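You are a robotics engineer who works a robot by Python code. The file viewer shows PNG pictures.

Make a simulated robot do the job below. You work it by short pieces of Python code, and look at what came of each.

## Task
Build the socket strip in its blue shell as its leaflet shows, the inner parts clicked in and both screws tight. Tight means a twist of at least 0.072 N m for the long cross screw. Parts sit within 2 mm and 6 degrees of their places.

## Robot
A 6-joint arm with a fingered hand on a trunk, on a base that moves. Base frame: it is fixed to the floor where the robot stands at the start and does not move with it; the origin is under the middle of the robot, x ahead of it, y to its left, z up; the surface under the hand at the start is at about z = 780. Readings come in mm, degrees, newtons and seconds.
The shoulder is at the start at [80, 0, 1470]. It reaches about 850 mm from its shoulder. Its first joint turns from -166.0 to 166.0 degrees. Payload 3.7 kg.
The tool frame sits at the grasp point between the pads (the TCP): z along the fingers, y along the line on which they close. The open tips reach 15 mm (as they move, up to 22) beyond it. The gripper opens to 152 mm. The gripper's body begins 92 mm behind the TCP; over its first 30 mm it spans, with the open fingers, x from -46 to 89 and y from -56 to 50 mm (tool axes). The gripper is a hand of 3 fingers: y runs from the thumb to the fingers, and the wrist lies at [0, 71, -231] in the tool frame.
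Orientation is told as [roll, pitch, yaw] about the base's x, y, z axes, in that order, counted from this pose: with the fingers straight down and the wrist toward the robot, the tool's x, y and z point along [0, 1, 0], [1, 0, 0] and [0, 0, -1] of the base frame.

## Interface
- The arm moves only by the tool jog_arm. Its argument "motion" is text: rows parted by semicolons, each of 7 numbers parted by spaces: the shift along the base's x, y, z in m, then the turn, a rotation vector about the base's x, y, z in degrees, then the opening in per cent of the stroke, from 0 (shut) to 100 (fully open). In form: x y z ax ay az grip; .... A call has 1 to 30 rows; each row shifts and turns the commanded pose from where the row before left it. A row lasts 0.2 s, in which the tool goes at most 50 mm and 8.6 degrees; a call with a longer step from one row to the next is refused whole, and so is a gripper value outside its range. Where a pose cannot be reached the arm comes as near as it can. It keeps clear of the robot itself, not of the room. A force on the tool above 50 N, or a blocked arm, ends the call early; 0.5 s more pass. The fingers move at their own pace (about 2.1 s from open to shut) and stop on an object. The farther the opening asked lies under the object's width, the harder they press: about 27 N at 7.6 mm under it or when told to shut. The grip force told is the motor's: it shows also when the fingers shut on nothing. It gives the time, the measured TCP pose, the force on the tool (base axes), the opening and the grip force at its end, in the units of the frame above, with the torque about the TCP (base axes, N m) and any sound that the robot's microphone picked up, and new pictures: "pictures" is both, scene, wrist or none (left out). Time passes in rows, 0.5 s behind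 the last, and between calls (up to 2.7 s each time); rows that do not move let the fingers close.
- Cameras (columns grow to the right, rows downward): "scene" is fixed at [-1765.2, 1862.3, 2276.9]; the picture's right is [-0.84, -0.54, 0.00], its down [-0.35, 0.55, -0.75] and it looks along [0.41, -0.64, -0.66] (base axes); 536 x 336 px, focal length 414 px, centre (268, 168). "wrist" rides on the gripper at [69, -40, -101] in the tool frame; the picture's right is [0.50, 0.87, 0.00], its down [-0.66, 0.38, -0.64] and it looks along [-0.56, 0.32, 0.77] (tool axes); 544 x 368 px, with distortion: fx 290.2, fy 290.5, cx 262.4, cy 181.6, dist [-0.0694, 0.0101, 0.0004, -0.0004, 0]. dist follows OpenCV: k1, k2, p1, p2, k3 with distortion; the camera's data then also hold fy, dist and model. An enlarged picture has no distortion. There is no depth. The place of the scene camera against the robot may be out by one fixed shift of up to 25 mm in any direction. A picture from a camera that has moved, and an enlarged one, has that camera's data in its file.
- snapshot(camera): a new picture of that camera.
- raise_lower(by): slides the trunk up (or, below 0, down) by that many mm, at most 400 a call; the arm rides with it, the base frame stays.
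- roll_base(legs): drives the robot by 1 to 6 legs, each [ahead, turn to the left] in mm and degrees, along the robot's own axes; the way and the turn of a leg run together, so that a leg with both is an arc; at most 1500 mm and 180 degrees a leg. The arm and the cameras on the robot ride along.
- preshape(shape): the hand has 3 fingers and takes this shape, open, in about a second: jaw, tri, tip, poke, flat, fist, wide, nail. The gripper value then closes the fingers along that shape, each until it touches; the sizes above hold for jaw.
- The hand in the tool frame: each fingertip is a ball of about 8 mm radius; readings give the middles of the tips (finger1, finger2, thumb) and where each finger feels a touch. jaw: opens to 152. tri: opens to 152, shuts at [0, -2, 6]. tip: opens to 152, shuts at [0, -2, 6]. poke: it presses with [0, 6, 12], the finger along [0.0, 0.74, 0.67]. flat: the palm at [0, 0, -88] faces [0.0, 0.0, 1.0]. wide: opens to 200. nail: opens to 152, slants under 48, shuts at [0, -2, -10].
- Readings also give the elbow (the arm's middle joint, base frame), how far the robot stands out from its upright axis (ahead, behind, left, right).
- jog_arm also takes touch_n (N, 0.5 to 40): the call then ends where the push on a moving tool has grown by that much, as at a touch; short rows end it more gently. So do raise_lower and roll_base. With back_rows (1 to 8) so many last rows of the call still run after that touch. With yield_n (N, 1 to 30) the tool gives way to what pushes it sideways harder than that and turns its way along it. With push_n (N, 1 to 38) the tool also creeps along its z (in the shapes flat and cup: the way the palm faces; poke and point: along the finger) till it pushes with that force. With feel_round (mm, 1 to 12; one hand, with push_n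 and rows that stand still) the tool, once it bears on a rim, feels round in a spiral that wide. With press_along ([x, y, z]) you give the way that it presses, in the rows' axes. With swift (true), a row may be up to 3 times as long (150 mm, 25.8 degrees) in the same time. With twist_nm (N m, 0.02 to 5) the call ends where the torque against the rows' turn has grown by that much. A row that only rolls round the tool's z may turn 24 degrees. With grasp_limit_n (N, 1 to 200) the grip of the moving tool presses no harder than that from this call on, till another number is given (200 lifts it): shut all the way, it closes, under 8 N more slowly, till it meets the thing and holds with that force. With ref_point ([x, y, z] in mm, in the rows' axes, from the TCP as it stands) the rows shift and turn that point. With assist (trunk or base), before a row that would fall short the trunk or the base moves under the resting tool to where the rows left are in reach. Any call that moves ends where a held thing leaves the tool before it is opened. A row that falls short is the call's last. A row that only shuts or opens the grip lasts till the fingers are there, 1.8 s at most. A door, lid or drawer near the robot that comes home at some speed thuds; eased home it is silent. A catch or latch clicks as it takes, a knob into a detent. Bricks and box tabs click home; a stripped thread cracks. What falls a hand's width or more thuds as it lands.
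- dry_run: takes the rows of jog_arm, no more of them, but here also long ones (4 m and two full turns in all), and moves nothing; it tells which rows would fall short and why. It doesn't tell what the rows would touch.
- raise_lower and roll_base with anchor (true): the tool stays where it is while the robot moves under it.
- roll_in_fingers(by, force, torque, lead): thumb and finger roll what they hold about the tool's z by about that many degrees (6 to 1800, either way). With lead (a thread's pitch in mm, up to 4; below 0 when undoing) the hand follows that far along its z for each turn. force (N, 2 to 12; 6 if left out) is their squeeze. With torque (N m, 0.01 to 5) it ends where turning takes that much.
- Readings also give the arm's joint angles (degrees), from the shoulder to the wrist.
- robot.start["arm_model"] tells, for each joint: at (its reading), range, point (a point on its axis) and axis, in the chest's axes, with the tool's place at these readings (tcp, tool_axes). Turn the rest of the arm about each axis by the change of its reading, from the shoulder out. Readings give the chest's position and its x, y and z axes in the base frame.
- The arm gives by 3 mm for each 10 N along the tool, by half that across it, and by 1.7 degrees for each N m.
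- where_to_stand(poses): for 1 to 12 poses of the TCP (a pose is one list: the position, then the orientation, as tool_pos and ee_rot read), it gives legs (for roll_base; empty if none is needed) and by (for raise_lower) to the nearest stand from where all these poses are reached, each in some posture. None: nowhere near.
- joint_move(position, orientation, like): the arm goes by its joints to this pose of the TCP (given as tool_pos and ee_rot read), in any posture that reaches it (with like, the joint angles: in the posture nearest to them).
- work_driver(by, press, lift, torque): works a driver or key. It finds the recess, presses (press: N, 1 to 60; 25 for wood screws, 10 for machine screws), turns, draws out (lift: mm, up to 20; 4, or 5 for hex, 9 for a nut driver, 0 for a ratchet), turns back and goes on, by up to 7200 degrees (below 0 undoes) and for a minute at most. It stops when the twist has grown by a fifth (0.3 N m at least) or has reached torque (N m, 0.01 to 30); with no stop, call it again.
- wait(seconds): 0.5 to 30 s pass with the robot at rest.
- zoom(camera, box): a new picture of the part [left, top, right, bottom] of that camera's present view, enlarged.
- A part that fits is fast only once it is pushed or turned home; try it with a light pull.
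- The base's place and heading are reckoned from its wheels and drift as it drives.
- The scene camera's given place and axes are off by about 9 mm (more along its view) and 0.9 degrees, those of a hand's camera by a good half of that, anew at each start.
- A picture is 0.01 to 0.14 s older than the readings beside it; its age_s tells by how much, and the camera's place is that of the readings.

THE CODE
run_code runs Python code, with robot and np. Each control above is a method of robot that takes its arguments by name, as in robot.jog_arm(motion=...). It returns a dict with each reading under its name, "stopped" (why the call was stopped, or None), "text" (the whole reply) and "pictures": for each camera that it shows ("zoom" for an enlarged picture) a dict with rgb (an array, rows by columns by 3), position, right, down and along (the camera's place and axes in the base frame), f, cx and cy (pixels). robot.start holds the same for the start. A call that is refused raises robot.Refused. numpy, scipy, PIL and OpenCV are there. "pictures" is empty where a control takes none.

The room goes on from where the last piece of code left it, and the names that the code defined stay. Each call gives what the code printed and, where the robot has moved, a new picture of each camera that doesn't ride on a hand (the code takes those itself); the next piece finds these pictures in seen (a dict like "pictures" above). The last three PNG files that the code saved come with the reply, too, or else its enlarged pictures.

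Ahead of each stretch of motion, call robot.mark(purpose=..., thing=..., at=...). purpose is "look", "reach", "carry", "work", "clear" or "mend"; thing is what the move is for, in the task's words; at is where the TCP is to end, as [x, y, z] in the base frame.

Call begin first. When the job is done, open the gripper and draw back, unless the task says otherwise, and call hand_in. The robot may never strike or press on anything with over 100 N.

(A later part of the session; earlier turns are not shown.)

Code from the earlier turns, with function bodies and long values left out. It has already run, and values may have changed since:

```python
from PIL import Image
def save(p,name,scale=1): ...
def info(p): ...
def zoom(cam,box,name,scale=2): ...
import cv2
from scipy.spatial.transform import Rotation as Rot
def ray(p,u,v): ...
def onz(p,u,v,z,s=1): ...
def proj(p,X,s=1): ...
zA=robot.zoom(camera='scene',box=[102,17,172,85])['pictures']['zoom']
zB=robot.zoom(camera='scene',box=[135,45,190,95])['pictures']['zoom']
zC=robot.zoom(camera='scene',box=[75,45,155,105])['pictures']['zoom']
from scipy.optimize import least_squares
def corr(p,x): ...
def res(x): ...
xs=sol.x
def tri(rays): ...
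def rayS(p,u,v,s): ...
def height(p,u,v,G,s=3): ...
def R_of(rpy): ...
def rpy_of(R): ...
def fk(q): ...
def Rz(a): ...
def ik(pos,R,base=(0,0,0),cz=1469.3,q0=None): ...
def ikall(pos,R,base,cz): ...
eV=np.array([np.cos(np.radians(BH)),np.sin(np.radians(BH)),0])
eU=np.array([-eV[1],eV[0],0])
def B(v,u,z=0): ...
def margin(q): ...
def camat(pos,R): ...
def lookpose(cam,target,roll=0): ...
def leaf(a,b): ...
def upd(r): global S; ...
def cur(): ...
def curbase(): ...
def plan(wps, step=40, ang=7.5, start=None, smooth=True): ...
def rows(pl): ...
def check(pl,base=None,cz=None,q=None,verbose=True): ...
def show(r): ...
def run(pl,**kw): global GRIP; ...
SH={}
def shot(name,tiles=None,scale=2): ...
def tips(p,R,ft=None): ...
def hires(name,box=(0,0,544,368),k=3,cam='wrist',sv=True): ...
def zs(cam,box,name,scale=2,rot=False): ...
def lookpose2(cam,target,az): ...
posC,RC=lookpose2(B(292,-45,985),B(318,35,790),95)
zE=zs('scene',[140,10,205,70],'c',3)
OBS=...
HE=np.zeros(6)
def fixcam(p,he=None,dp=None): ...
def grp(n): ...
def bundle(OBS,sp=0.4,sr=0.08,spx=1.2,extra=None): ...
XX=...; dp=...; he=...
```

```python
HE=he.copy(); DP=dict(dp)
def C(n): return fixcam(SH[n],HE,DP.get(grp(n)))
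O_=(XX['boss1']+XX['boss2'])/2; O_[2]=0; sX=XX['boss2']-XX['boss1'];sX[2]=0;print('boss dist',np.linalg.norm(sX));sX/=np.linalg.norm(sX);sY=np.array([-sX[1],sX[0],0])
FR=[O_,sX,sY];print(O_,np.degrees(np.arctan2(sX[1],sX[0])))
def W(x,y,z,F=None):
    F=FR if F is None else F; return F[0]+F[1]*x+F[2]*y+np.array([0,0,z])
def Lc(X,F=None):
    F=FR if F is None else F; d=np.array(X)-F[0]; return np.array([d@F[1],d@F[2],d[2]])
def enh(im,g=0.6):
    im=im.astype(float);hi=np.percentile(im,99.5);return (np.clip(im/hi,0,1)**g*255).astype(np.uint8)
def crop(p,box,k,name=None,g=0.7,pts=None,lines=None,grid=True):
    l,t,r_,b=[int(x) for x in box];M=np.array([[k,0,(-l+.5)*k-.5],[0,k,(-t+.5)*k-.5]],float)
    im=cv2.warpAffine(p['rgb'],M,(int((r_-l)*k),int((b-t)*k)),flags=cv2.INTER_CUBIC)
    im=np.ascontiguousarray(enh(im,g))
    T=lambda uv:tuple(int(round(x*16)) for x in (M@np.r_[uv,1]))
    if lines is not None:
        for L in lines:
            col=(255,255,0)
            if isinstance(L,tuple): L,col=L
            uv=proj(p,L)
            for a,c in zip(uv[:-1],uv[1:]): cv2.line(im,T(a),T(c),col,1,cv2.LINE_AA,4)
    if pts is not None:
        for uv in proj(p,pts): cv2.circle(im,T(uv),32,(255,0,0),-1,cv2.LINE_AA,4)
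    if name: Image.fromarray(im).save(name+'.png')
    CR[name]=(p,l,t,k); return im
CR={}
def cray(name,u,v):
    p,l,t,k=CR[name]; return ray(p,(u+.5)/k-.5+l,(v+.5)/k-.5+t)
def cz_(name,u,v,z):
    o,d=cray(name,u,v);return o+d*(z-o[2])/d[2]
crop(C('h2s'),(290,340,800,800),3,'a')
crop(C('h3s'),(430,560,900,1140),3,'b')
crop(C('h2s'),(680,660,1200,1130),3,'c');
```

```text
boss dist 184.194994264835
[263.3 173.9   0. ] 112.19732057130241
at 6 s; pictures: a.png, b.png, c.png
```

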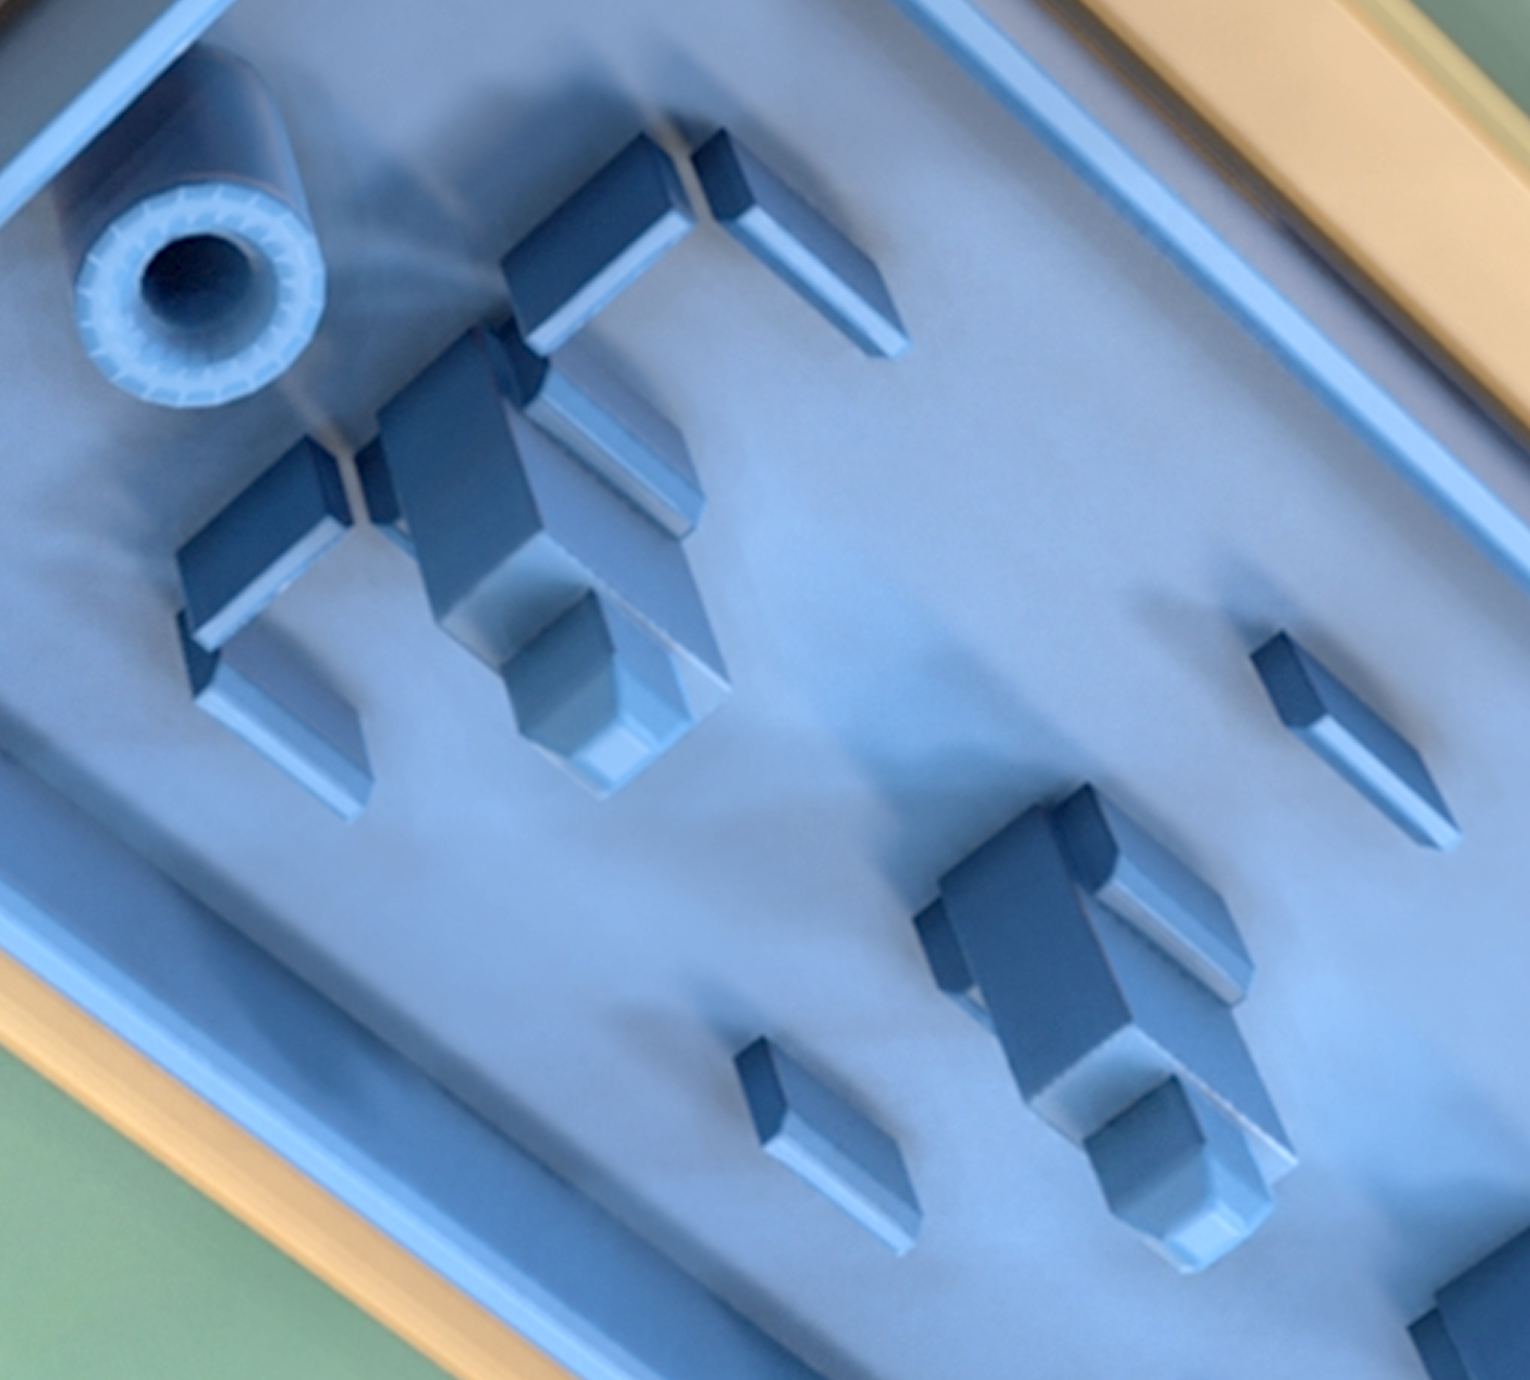

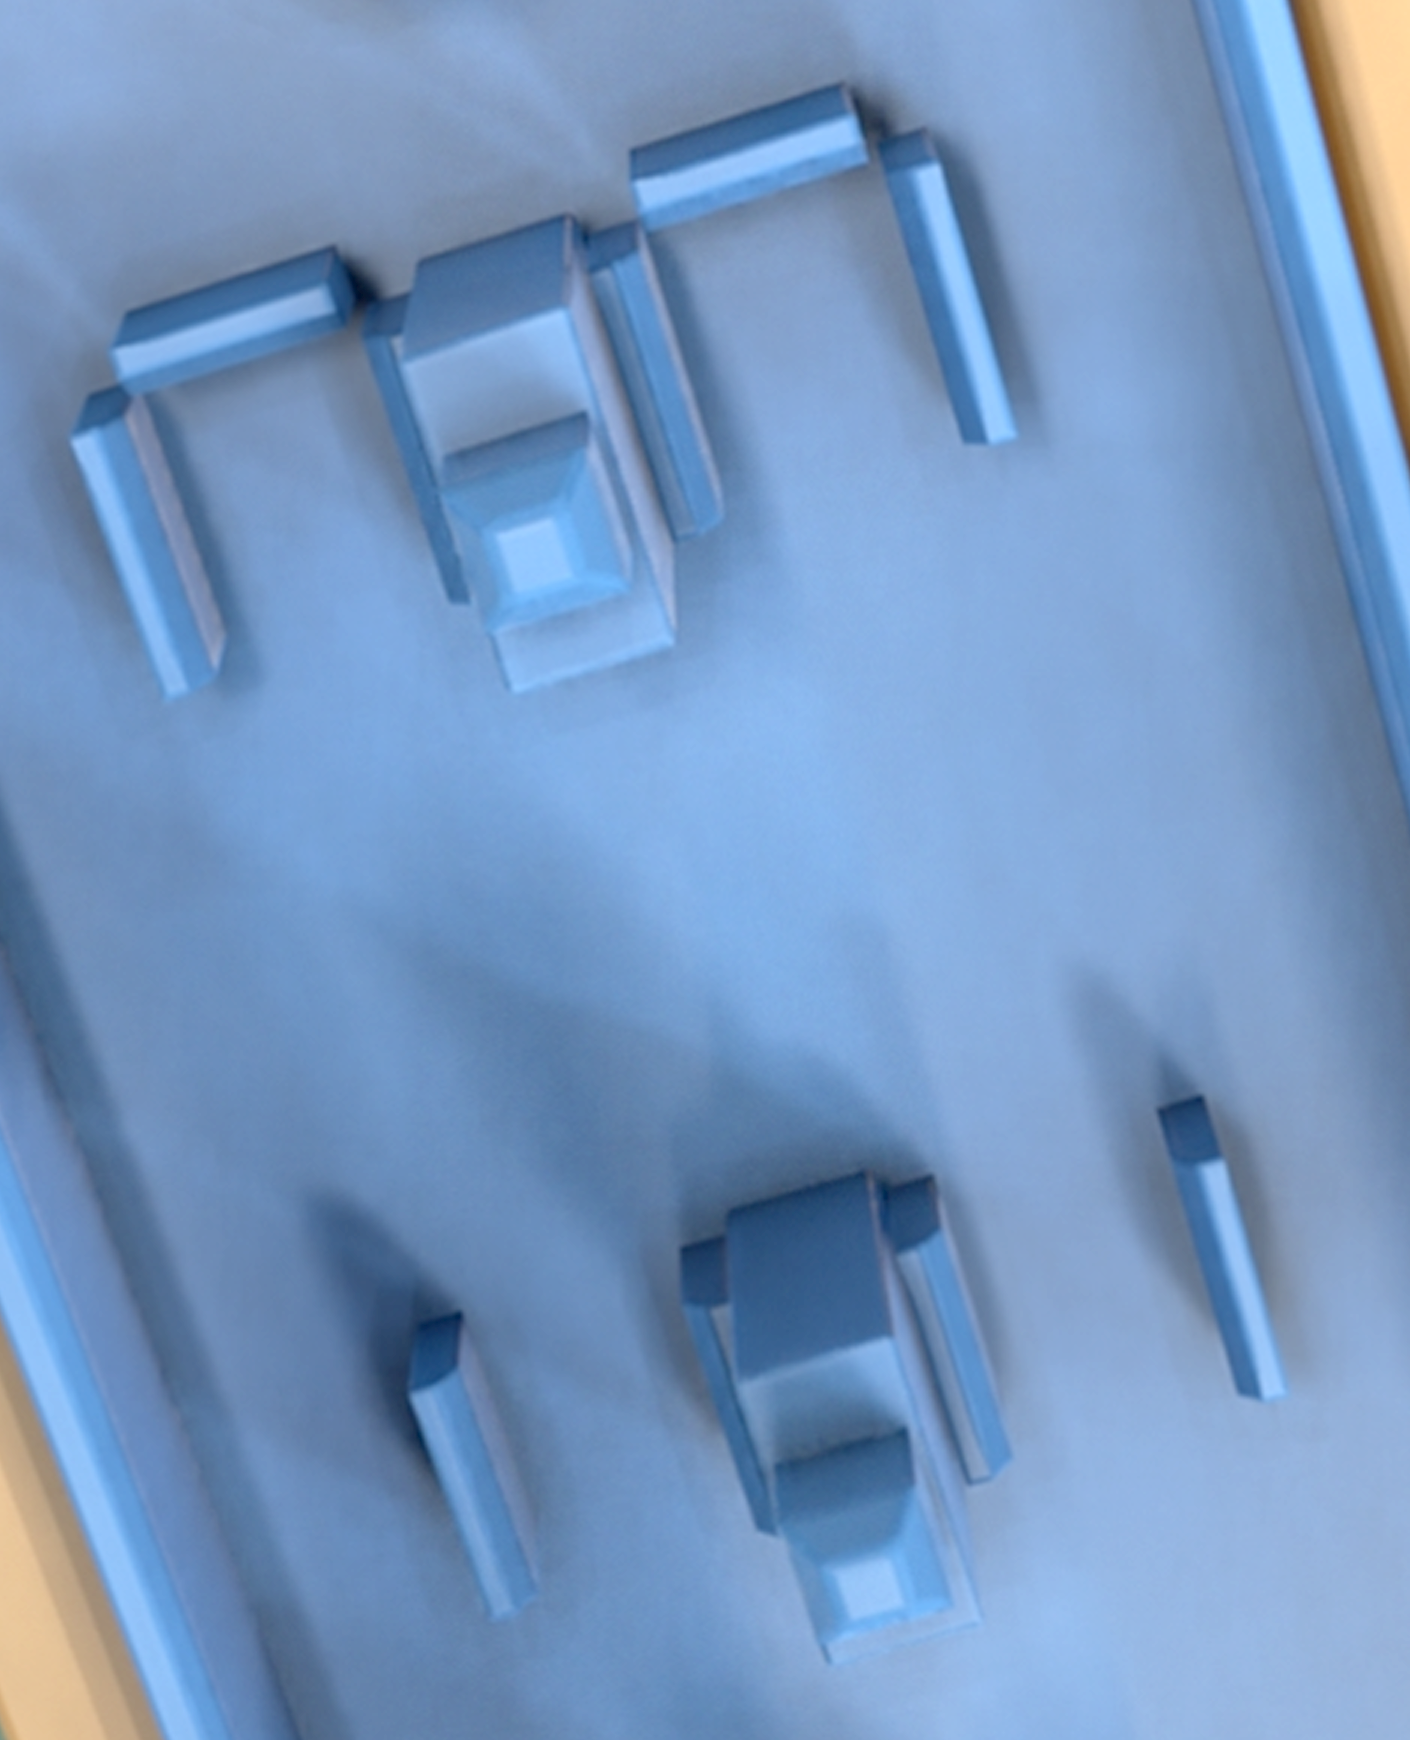

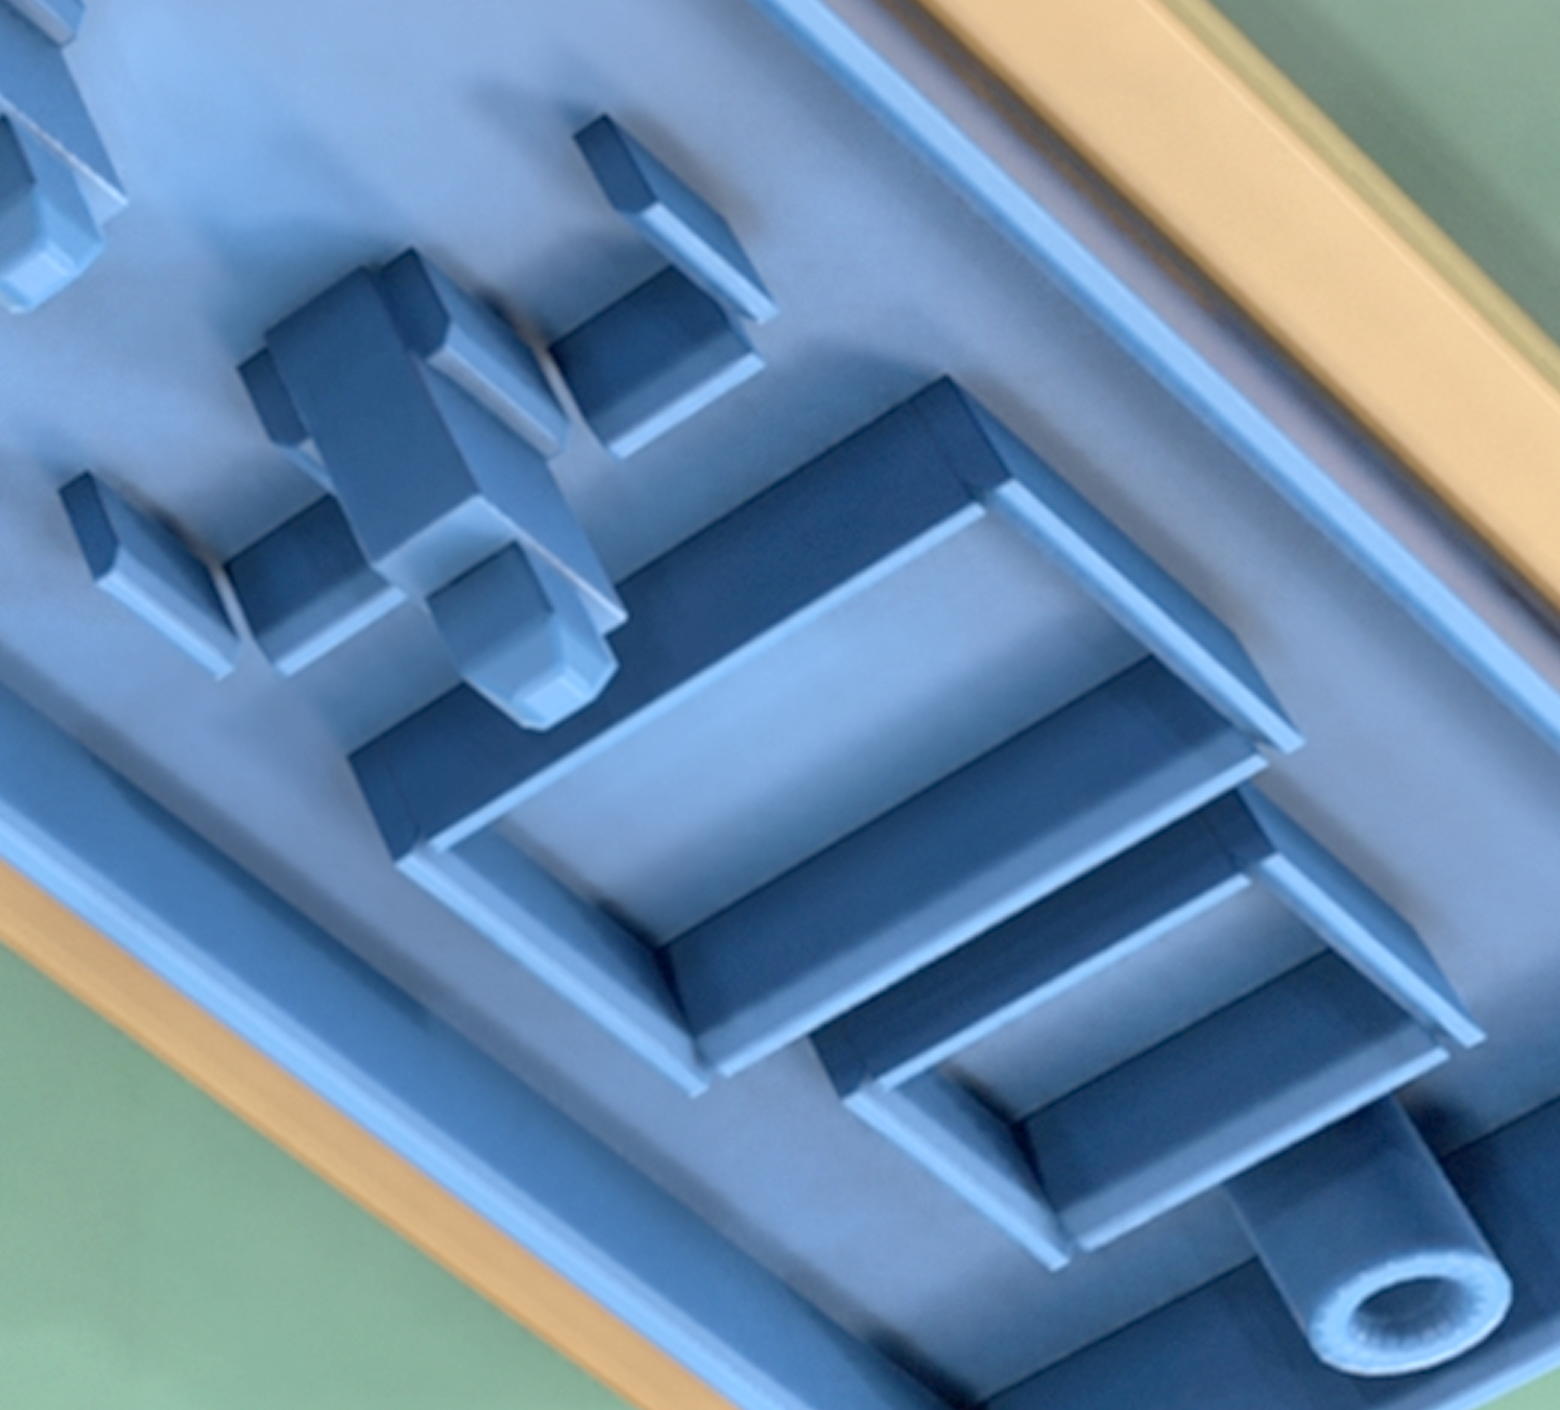

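```python
def T2(*a):
    X,e=tri([cray(n,u,v) if n in CR else ray(C(n),u,v) for n,u,v in a]);return Lc(X).round(2),np.round(e[0],2)
np.set_printoptions(precision=2)
for n,a in {'peg1 top':(('a',613,754),('b',535,555)),'peg2 top':(('a',1198,1243),('b',868,1592)),
 'post1 top a':(('a',543,530),('b',565,309)),'post1 top b':(('a',441,622),('b',405,362)),'post1 top c':(('a',732,686),('b',672,645)),'post1 bot':(('a',476,324),('b',568,214)),
 'post2 top a':(('a',1131,1024),('b',890,1337)),'post2 top b':(('a',1031,1103),('b',741,1381)),'post2 bot':(('a',1039,804),('b',866,1170)),'post2 bot b':(('a',938,884),('b',728,1214)),
 'peg base':(('a',591,587),('b',586,411)),
 'end wall bot':(('a',643,131),('b',844,83)),'end wall bot2':(('a',501,261),('b',630,151)),'end wall top':(('a',677,207),('b',853,115)),
 'outer bot out':(('a',722,128),('b',927,128)),'outer bot in':(('a',692,157),('b',877,141)),'outer top':(('a',757,203),('b',938,164)),'outer top2':(('a',909,343),('b',1016,436)),
 'mid outer bot out':(('a',1284,631),('b',1202,1095)),'mid outer bot in':(('a',1250,655),('b',1158,1109)),'mid L bot in':(('a',764,1036),('b',461,1312)),'mid L bot out':(('a',734,1058),('b',416,1326)),
 'inner bot':(('a',1088,783),('b',933,1176)),'inner bot L':(('a',913,917),('b',680,1250)),
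 'post3 top a':(('c',480,495),('h3s',823,1302)),'peg3 top':(('c',548,700),('h3s',815,1381)),
 'sw bot a':(('c',947,376),('h3s',975,1378)),'sw bot b':(('c',348,757),('h3s',713,1444)),'sw top a':(('c',1013,478),('h3s',983,1414)),'sw top b':(('c',396,862),('h3s',716,1481)),'sw top c':(('c',1305,742),('h3s',1029,1577)),'sw top d':(('c',697,1098),('h3s',775,1640)),
 'la top a':(('c',1277,853),('h3s',1002,1624)),'la top b':(('c',843,1101),('h3s',820,1667)),'la top c':(('c',1485,1037),('h3s',1037,1739)),'la top d':(('c',1057,1272),('h3s',861,1779)),
 'shell a':(('h2s',481,218),('h3s',793,303)),'shell b':(('h2s',140,542),('h3s',236,492)),'shell d':(('h2s',1026,1202),('h3s',794,1938)),
 'nest a':(('h2s',466,56),('h3s',847,184)),'nest b':(('h2s',48,508),('h3s',148,427))}.items(): print(n,*T2(*a))
print('nest bottom',[Lc(onz(C('h2s'),451,34,z)) for z in (778,780,782)])
print([Lc(onz(C('h3s'),*uv,799)) for uv in((1211,1813),(764,1909),(819,233),(194,449))])
print([Lc(onz(C('h3s'),*uv,780)) for uv in((305,73),)],Lc(XX['bkA']))
```

```text
peg1 top [-69.91  -0.17 820.13] 0.12
peg2 top [-31.97  -0.29 820.65] 0.25
post1 top a [-75.73   2.73 812.81] 0.0
post1 top b [-75.7   -2.83 813.01] 0.02
post1 top c [-63.81   2.69 812.35] 0.05
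post1 bot [-75.88   2.74 795.96] 0.04
post2 top a [-37.7    2.73 813.  ] 0.06
post2 top b [-37.73  -2.75 813.24] 0.02
post2 bot [-37.78   2.74 796.1 ] 0.06
post2 bot b [-37.76  -2.96 796.23] 0.08
peg base [-72.42   2.36 813.23] 0.05
end wall bot [-77.32  13.41 795.86] 0.01
end wall bot2 [-77.35   5.5  796.  ] 0.01
end wall top [-77.22  13.48 802.6 ] 0.04
outer bot out [-74.99  15.73 796.06] 0.06
outer bot in [-75.07  14.   796.25] 0.04
outer top [-74.76  15.74 802.47] 0.03
outer top2 [-64.95  15.69 802.55] 0.11
mid outer bot out [-36.94  15.76 796.13] 0.02
mid outer bot in [-36.81  13.97 795.83] 0.06
mid L bot in [-36.81 -14.07 795.88] 0.03
mid L bot out [-36.65 -15.97 795.57] 0.03
inner bot [-36.79   4.99 795.91] 0.09
inner bot L [-36.54  -5.21 795.35] 0.03
post3 top a [  0.67   2.92 812.92] 0.25
peg3 top [  5.     0.11 821.49] 0.12
sw bot a [ 27.48  17.51 796.61] 0.2
sw bot b [ 27.99 -17.38 795.92] 0.12
sw top a [ 28.07  17.3  803.65] 0.0
sw top b [ 27.82 -17.27 803.9 ] 0.13
sw top c [ 53.78  17.36 804.55] 0.09
sw top d [ 53.41 -16.79 805.24] 0.17
la top a [ 60.69  12.3  804.05] 0.02
la top b [ 60.61 -12.37 804.18] 0.02
la top c [ 80.54  12.45 804.81] 0.02
la top d [ 79.85 -11.92 805.53] 0.04
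shell a [-101.96   28.01  810.09] 0.02
shell b [-101.99  -28.18  808.29] 0.01
shell d [101.25 -27.61 809.74] 0.07
nest a [-110.43   37.06  794.03] 0.13
nest b [-110.33  -36.76  798.11] 0.02
nest bottom [array([-108.08,   35.93,  778.  ]), array([-108.77,   36.12,  780.  ]), array([-109.45,   36.32,  782.  ])]
[array([107.18,  33.03, 799.  ]), array([107.09, -32.78, 799.  ]), array([-106.95,   32.91,  799.  ]), array([-106.94,  -32.9 ,  799.  ])]
[array([-137.83,  -12.12,  780.  ])] [-137.4   -11.57  805.2 ]
at 6 s; pictures: none, as the robot has not moved
```

```python
def ball(c,r,cam):
    d=c-np.array(cam['position']);L=np.linalg.norm(d);d/=L;a=np.cross(d,[.3,.5,.8]);a/=np.linalg.norm(a);b=np.cross(d,a)
    t=np.linspace(0,2*np.pi,41)[:,None];return c+r*(np.cos(t)*a+np.sin(t)*b)/np.sqrt(1-(r/L)**2)
p=C('h3');tp=tips(p['tp'],R_of(p['rpy']))
crop(p,(0,100,1778,1209),1,'a',lines=[ball(t,8,p) for t in tp],pts=tp)
zF=zs('scene',[140,40,175,75],'b',2)
```

```text
at 6 s; pictures: a.png, b.png
```

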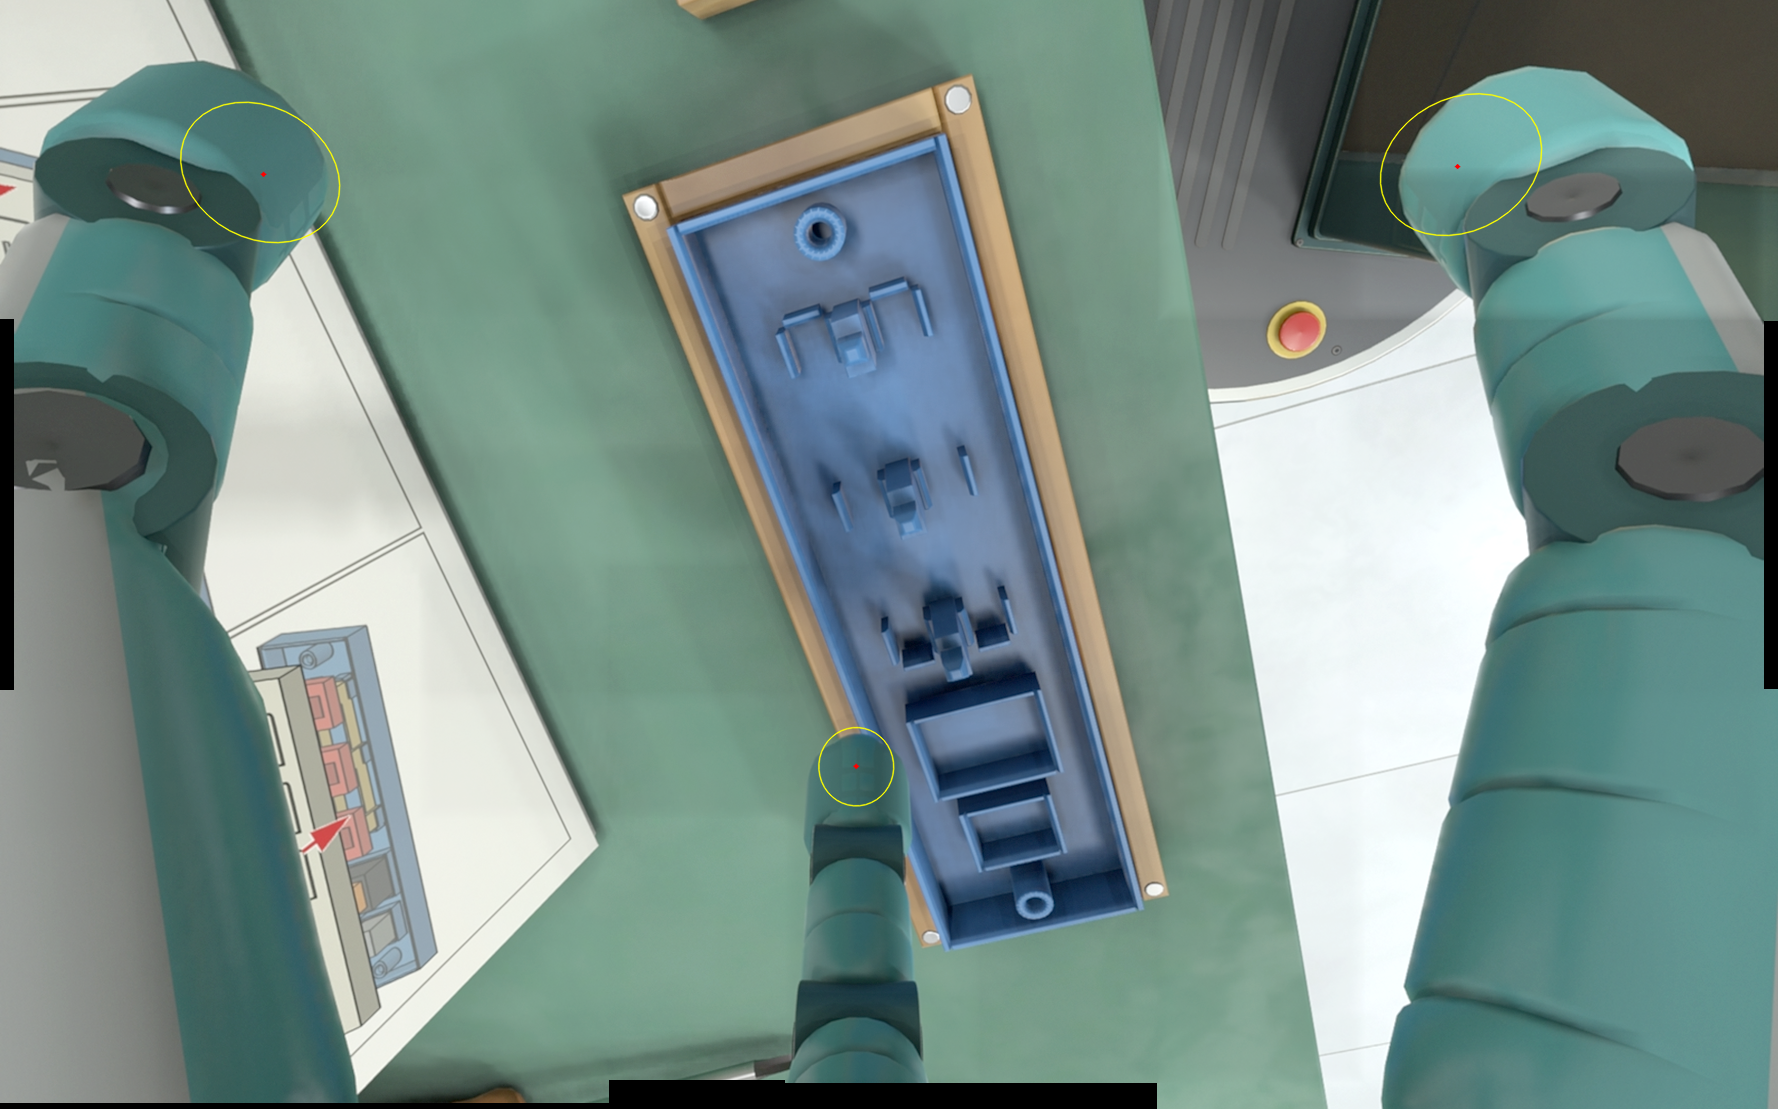

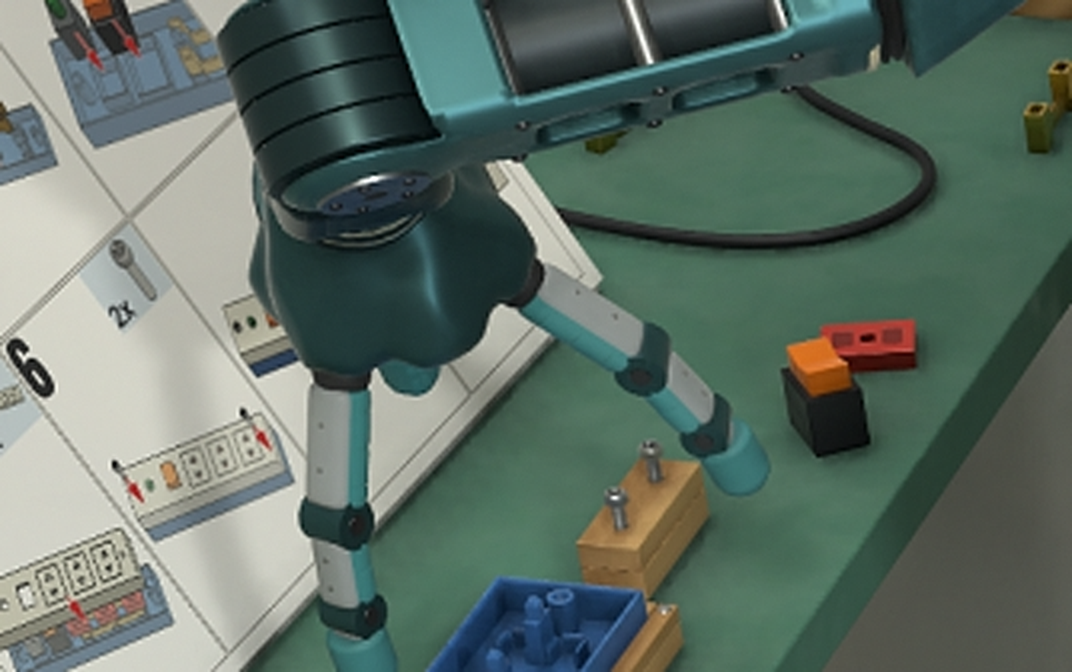

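```python
hires('h3a',box=(15,45,106,135),k=6,sv=False);hires('h3b',box=(422,45,513,135),k=6,sv=False)
a=crop(C('h3a'),(0,0,640,600),1.5,g=0.8);b=crop(C('h3b'),(0,0,640,600),1.5,g=0.8)
Image.fromarray(np.hstack([a,b])).save('a.png')
crop(C('h3s'),(480,1470,760,1800),3,'b',g=0.8)
zF=zs('scene',[160,55,175,68],'c',2)
```

```text
h3a (599, 624, 3) 4 tiles axes spread 0.0
h3b (603, 629, 3) 4 tiles axes spread 0.0
at 6 s; pictures: a.png, b.png, c.png
```

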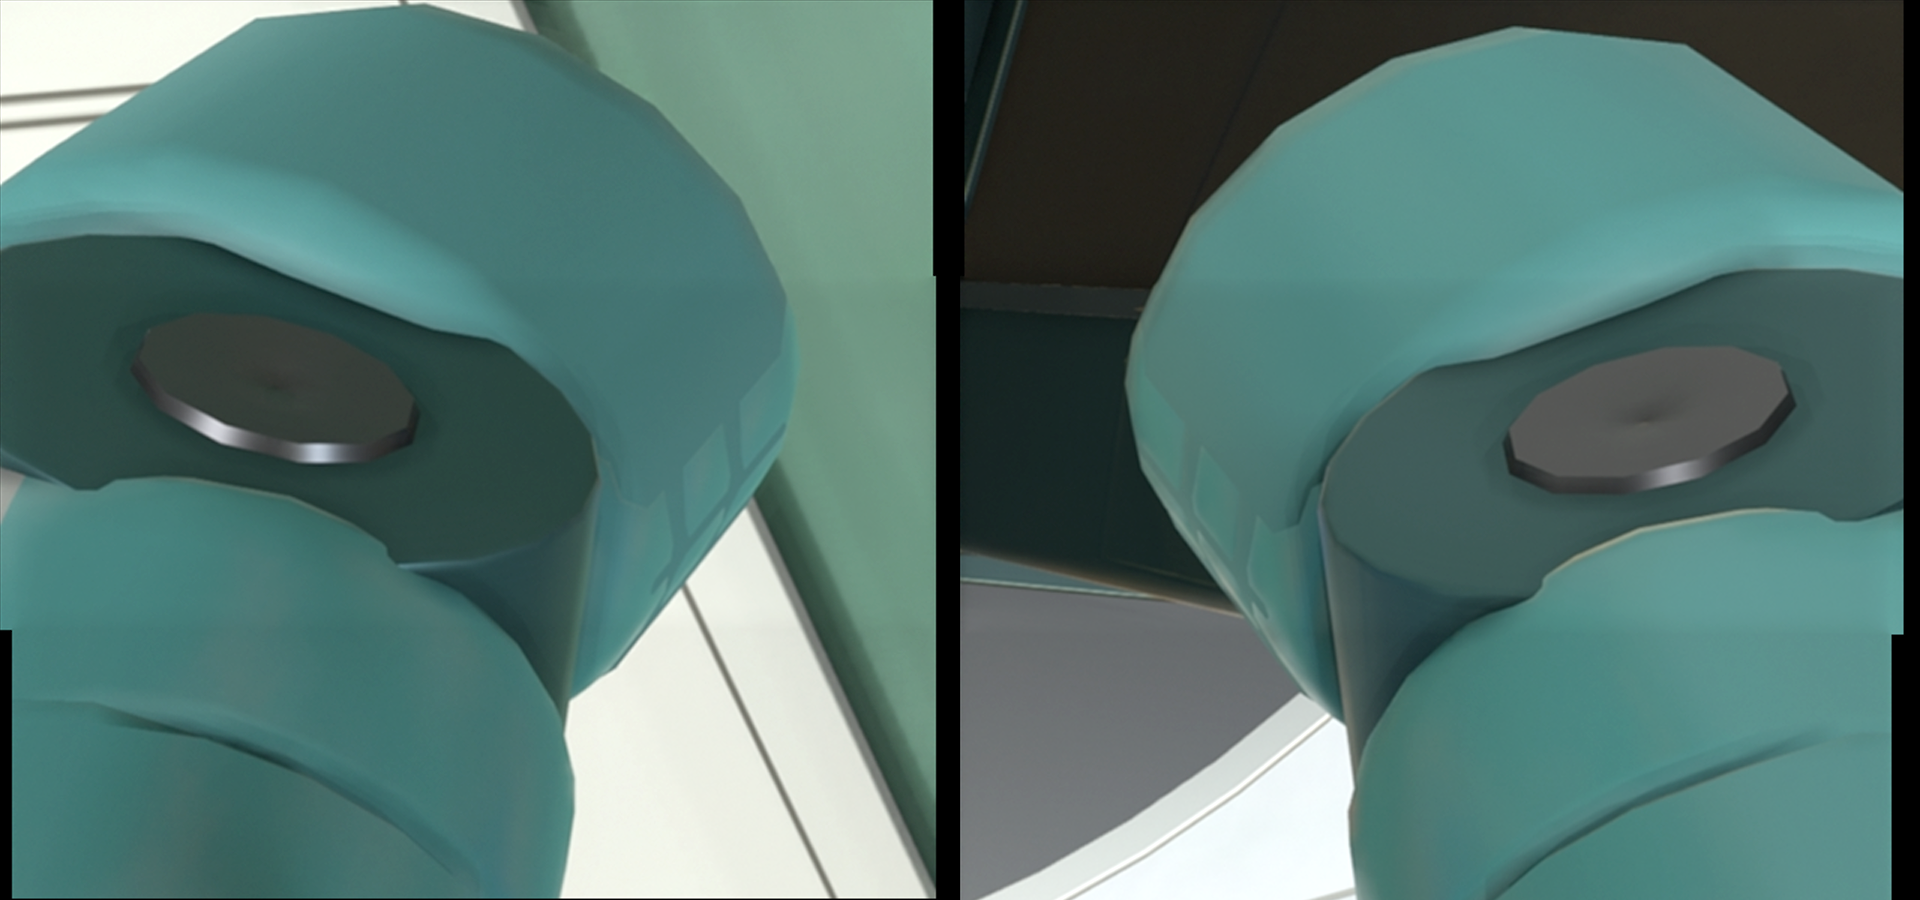

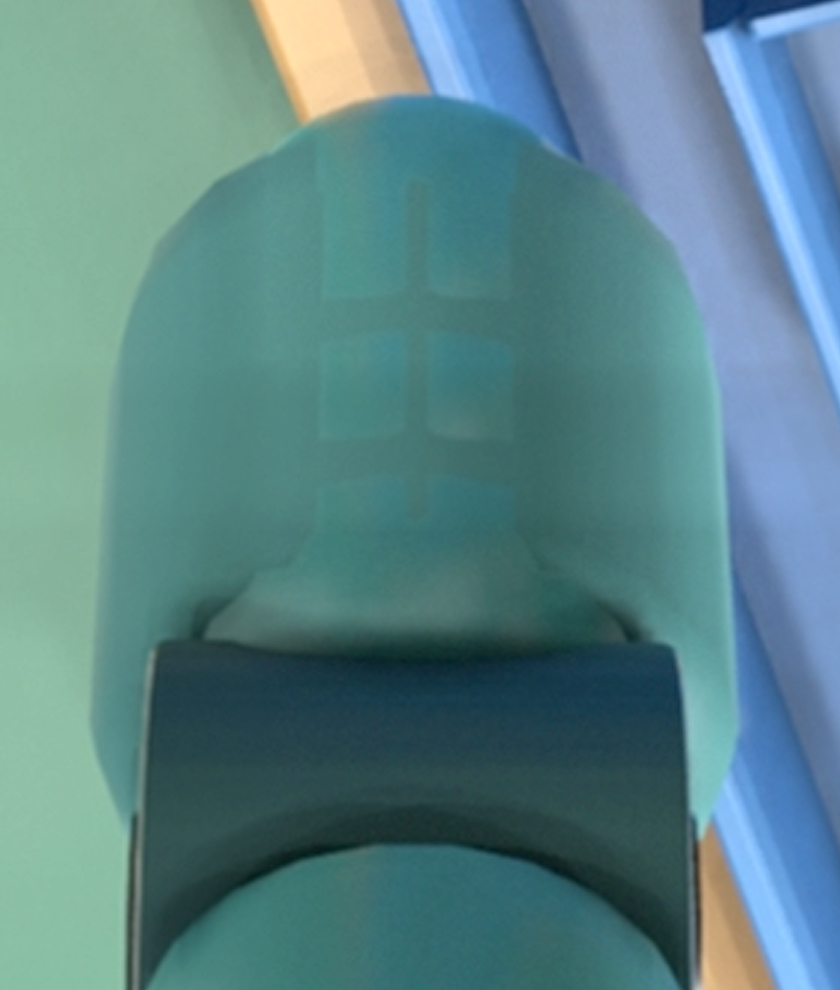

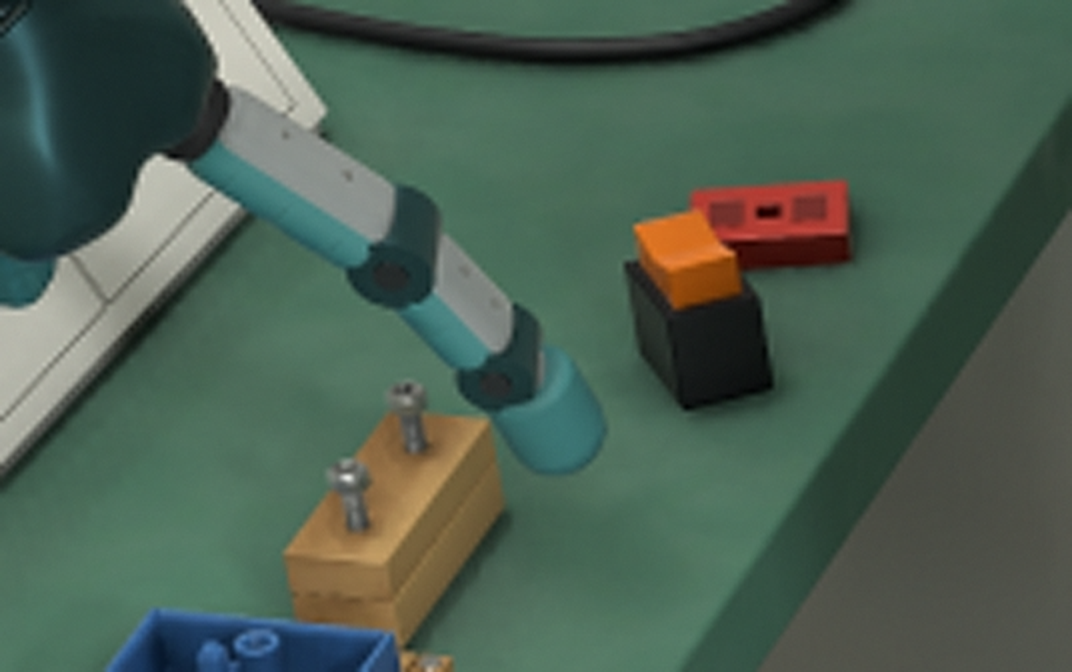

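```python
np.set_printoptions(precision=1)
# refit the scene camera on points now known well
obsS=[(zB,XX['scr1'],(785,416)),(zB,XX['scr2'],(823,368)),(zB,W(92,0,808.8),(523,800)),(zB,W(-92,0,808.8),(727,525)),(zB,W(107,33,799),(607,859)),(zB,W(107,-33,799),(419,843)),(zB,W(-107,33,799),(837,540)),
 (zA,XX['lc'],(770,972)),(zA,XX['d3'],(868,845)),(zA,XX['d2'],(963,742)),(zA,XX['d1'],(1054,641)),(zA,XX['dm'],(691,610)),(zB,(366.2,48.2,792),(666,466)),(zB,(240.8,-25,792),(1080,474))]
def res(x): return np.r_[np.concatenate([(proj(corr(p,x),X,3)[0]-uv)/2.5 for p,X,uv in obsS]),x[:3]/0.9,x[3:]/18]
sol=least_squares(res,xs,loss='soft_l1');xs=sol.x;print(xs,sol.fun)
def sc(p,u,v,z,s=3):
    X=onz(corr(p,xs),u,v,z,s);return X
def vu(X): return np.array([X@eV,X@eU,X[2]])
for n,u,v,z in [('r1a',990,600,797),('r1b',1011,563,797),('r1c',1033,525,797),('r1a bot',992,637,781),('r2a',603,604,797),('r2b',657,568,797),('r2c',707,536,797),('r2a bot',608,637,781),('red2 fl',712,437,790),('red2 fr',768,434,790),('red2 bl',711,422,790),('red1 fr',885,812,790),('red1 br',884,783,790),('red1 bl',800,788,790),('sw a',800,903,781),('sw b',843,893,781),('leaf2 near',462,478,785),('leaf2 far',628,278,785),('plug',540,500,800),('cordrest',790,528,781),('cordrest2',822,530,781)]:
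    X=sc(zE,u,v,z);print(n,X,vu(X))
for n,p,u,v,z in [('cover c1',zC,643,403,781),('cover c2',zC,770,405,781),('cover t1',zC,635,365,798),('cover t2',zC,765,370,798),('cover far',zC,765,163,798),('lamp',zC,1050,878,781),('block c',zC,500,783,781),('hole',zC,434,552,849),('bench back',zC,235,715,781),('bench back',zC,690,215,781)]:
    X=sc(p,u,v,z);print(n,X,vu(X))
for z in (250,300,350): print('column',z,onz(C('h3'),1300,345,z),'base rim',onz(C('h3'),1215,500,z),np.hypot(*onz(C('h3'),1215,500,z)[:2]),np.hypot(*onz(C('h3'),1450,400,z)[:2]))
```

```text
[ 1.   1.7 -0.2 39.5 20.7 20.7] [ 0.4 -0.6 -0.2 -1.4  0.4 -0.1  0.2  0.1 -0.4  0.3 -0.5 -1.9  0.2 -0.5 -0.2  0.3  0.1 -0.2 -0.4  1.5  1.3  0.7 -6.9  1.4  2.8 -0.2 -0.7  1.8  1.1  1.9 -0.3
  2.2  1.2  1.1]
r1a [ 425.7 -320.   797. ] [ 272.4 -457.6  797. ]
r1b [ 442.3 -354.   797. ] [ 274.9 -495.3  797. ]
r1c [ 459.5 -389.6  797. ] [ 277.3 -534.8  797. ]
r1a bot [ 423.3 -315.8  781. ] [ 271.9 -452.8  781. ]
r2a [ 570.2 -217.   797. ] [ 445.2 -417.2  797. ]
r2b [ 574.7 -257.8  797. ] [ 433.9 -456.6  797. ]
r2c [ 577.9 -295.2  797. ] [ 422.7 -492.5  797. ]
r2a bot [ 569.9 -216.3  781. ] [ 445.2 -416.4  781. ]
red2 fl [ 658.5 -384.9  790. ] [ 463.2 -605.9  790. ]
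red2 fr [ 638.5 -402.4  790. ] [ 438.  -614.6  790. ]
red2 bl [ 670.  -396.7  790. ] [ 469.4 -621.3  790. ]
red1 fr [ 339.8 -149.3  790. ] [ 257.7 -267.1  790. ]
red1 br [ 358.  -169.2  790. ] [ 267.  -292.4  790. ]
red1 bl [ 385.8 -144.8  790. ] [ 302.  -280.4  790. ]
sw a [327.8 -78.6 781. ] [ 273.4 -197.1  781. ]
sw b [318.2 -95.8 781. ] [ 258.1 -209.4  781. ]
leaf2 near [ 734.5 -292.5  785. ] [ 568.6 -549.3  785. ]
leaf2 far [ 823.8 -502.5  785. ] [ 571.5 -777.6  785. ]
plug [ 663.6 -274.6  800. ] [ 509.8 -505.9  800. ]
cordrest [ 575.8 -346.7  781. ] [ 401.2 -539.3  781. ]
cordrest2 [ 561.9 -353.7  781. ] [ 385.6 -540.4  781. ]
cover c1 [672.2 245.8 781. ] [715.2 -27.7 781. ]
cover c2 [626.3 216.9 781. ] [661.8 -37.  781. ]
cover t1 [673. 244. 798.] [715.3 -29.7 798. ]
cover t2 [624.3 216.2 798. ] [659.6 -36.8 798. ]
cover far [764.8  88.6 798. ] [ 741.3 -208.2  798. ]
lamp [257.5 410.2 781. ] [393.9 281.8 781. ]
block c [487.6 482.1 781. ] [634. 261. 781.]
hole [542.1 445.3 849. ] [670.5 206.3 849. ]
bench back [614.4 506.6 781. ] [760.7 235.6 781. ]
bench back [783.5 120.3 781. ] [ 770.6 -186.   781. ]
column 250 [-66. 126. 250.] base rim [-28.9 259.6 250. ] 261.16167648141703 256.4073175847948
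column 300 [-41.8 122.2 300. ] base rim [ -7.2 246.6 300. ] 246.7491917328162 227.0000433530387
column 350 [-17.6 118.4 350. ] base rim [ 14.5 233.7 350. ] 234.18092716335877 199.04789172171675
at 6 s; pictures: none, as the robot has not moved
```

```python
FREE={'T1':-60,'T2':60,'FF':180}   # heading of the idle finger relative to yaw
def pinch(center,axis_head,pair,side,L):
    r=(L/2+8)/0.866; free=axis_head+90*side; yaw=free-FREE[pair]
    d=np.array([np.cos(np.radians(free)),np.sin(np.radians(free)),0])
    return np.array(center)+d*r/2+[0,0,6],R_of([0,0,yaw]),yaw
def ik1(pos,R,base,cz):
    wr=pos+R@np.array([0,71,-231]); az=np.degrees(np.arctan2(wr[1]-base[1],wr[0]-base[0]-80))
    phi=(rpy_of(R)[2]-az+180)%360-180
    q,e,pts=ik(pos,R,base,cz,[np.clip(-az,-160,160),15,0,70,-35*np.sin(np.radians(phi)),-75,np.clip(-phi*.9,-170,170)])
    return q,e
def mg(pos,R,base,cz,up=60):
    q,e=ik1(pos,R,base,cz)
    if e>1: return None
    q2,e2,_=ik(pos+[0,0,up],R,base,cz,q)
    if e2>1: return None
    return int(min(margin(q),margin(q2))*np.sign(q[6]))
for sv,su in [(120,-220),(150,-200),(180,-170),(190,-220),(150,-150)]:
  sh=B(sv,su); base=(sh[0]-80,sh[1],0)
  for cz in (1440,1390):
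    print('stand',sv,su,cz)
    for n,c,h in [('seat',W(-32,0,810),112.2),('rail1',B(275,-495,793),115.9),('rail2',B(434,-456,793),95.7)]:
        o={}
        for pair in ('T1','T2','FF'):
            for side in (1,-1):
                pos,R,yaw=pinch(c,h,pair,side,86.4);m=mg(pos,R,base,cz)
                if m is not None:o[pair+'%+d'%side]=m
        print('   ',n,o)
```

```text
stand 120 -220 1440
    seat {'T2-1': 22, 'FF-1': -36}
    rail1 {'T1-1': -31, 'T2+1': 6, 'FF+1': -1, 'FF-1': 32}
    rail2 {'T1+1': 20, 'T1-1': -16, 'T2+1': -42, 'FF-1': 19}
stand 120 -220 1390
    seat {'T2-1': 14, 'FF-1': -27}
    rail1 {'T1-1': -23, 'T2+1': 4, 'FF-1': 23}
    rail2 {'T1+1': 12, 'T1-1': -7, 'T2+1': -37, 'FF-1': 15}
stand 150 -200 1440
    seat {'T2-1': 21, 'FF-1': -34}
    rail1 {'T1-1': -35, 'T2+1': 15, 'FF+1': -5, 'FF-1': 28}
    rail2 {'T1+1': 17, 'T1-1': -17, 'T2+1': -36, 'FF-1': 25}
stand 150 -200 1390
    seat {'T2-1': 13, 'FF-1': -25}
    rail1 {'T1-1': -27, 'T2+1': 12, 'FF-1': 20}
    rail2 {'T1+1': 8, 'T1-1': -8, 'T2+1': -31, 'FF-1': 21}
stand 180 -170 1440
    seat {'T2-1': 21, 'FF-1': -32}
    rail1 {'T1-1': -40, 'T2+1': 24, 'FF+1': -9, 'FF-1': 25}
    rail2 {'T1+1': 13, 'T1-1': -19, 'T2+1': -28, 'FF-1': 32}
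stand 180 -170 1390
    seat {'T2-1': 12, 'FF-1': -23}
    rail1 {'T1-1': -31, 'T2+1': 20, 'FF+1': -1, 'FF-1': 16}
    rail2 {'T1+1': 5, 'T1-1': -11, 'T2+1': -23, 'FF-1': 28}
stand 190 -220 1440
    seat {'T1+1': -7, 'T2-1': 27, 'FF-1': -28}
    rail1 {'T1-1': -38, 'T2+1': 25, 'FF+1': -7, 'FF-1': 23}
    rail2 {'T1+1': 13, 'T1-1': -13, 'T2+1': -34, 'FF-1': 27}
stand 190 -220 1390
    seat {'T1+1': -5, 'T2-1': 18, 'FF-1': -19}
    rail1 {'T1-1': -29, 'T2+1': 21, 'FF-1': 15}
    rail2 {'T1+1': 4, 'T1-1': -5, 'T2+1': -29, 'FF-1': 23}
stand 150 -150 1440
    seat {'T1+1': 2, 'T2-1': 16, 'FF-1': -33}
    rail1 {'T1-1': -40, 'T2+1': 18, 'FF+1': -9, 'FF-1': 29}
    rail2 {'T1+1': 17, 'T2+1': -30, 'FF-1': 32}
stand 150 -150 1390
    seat {'T1+1': 1, 'T2-1': 7, 'FF-1': -23}
    rail1 {'T1-1': -31, 'T2+1': 14, 'FF+1': -1, 'FF-1': 20}
    rail2 {'T1+1': 8, 'T1-1': -14, 'T2+1': -25, 'FF-1': 27}
at 6 s; pictures: none, as the robot has not moved
```

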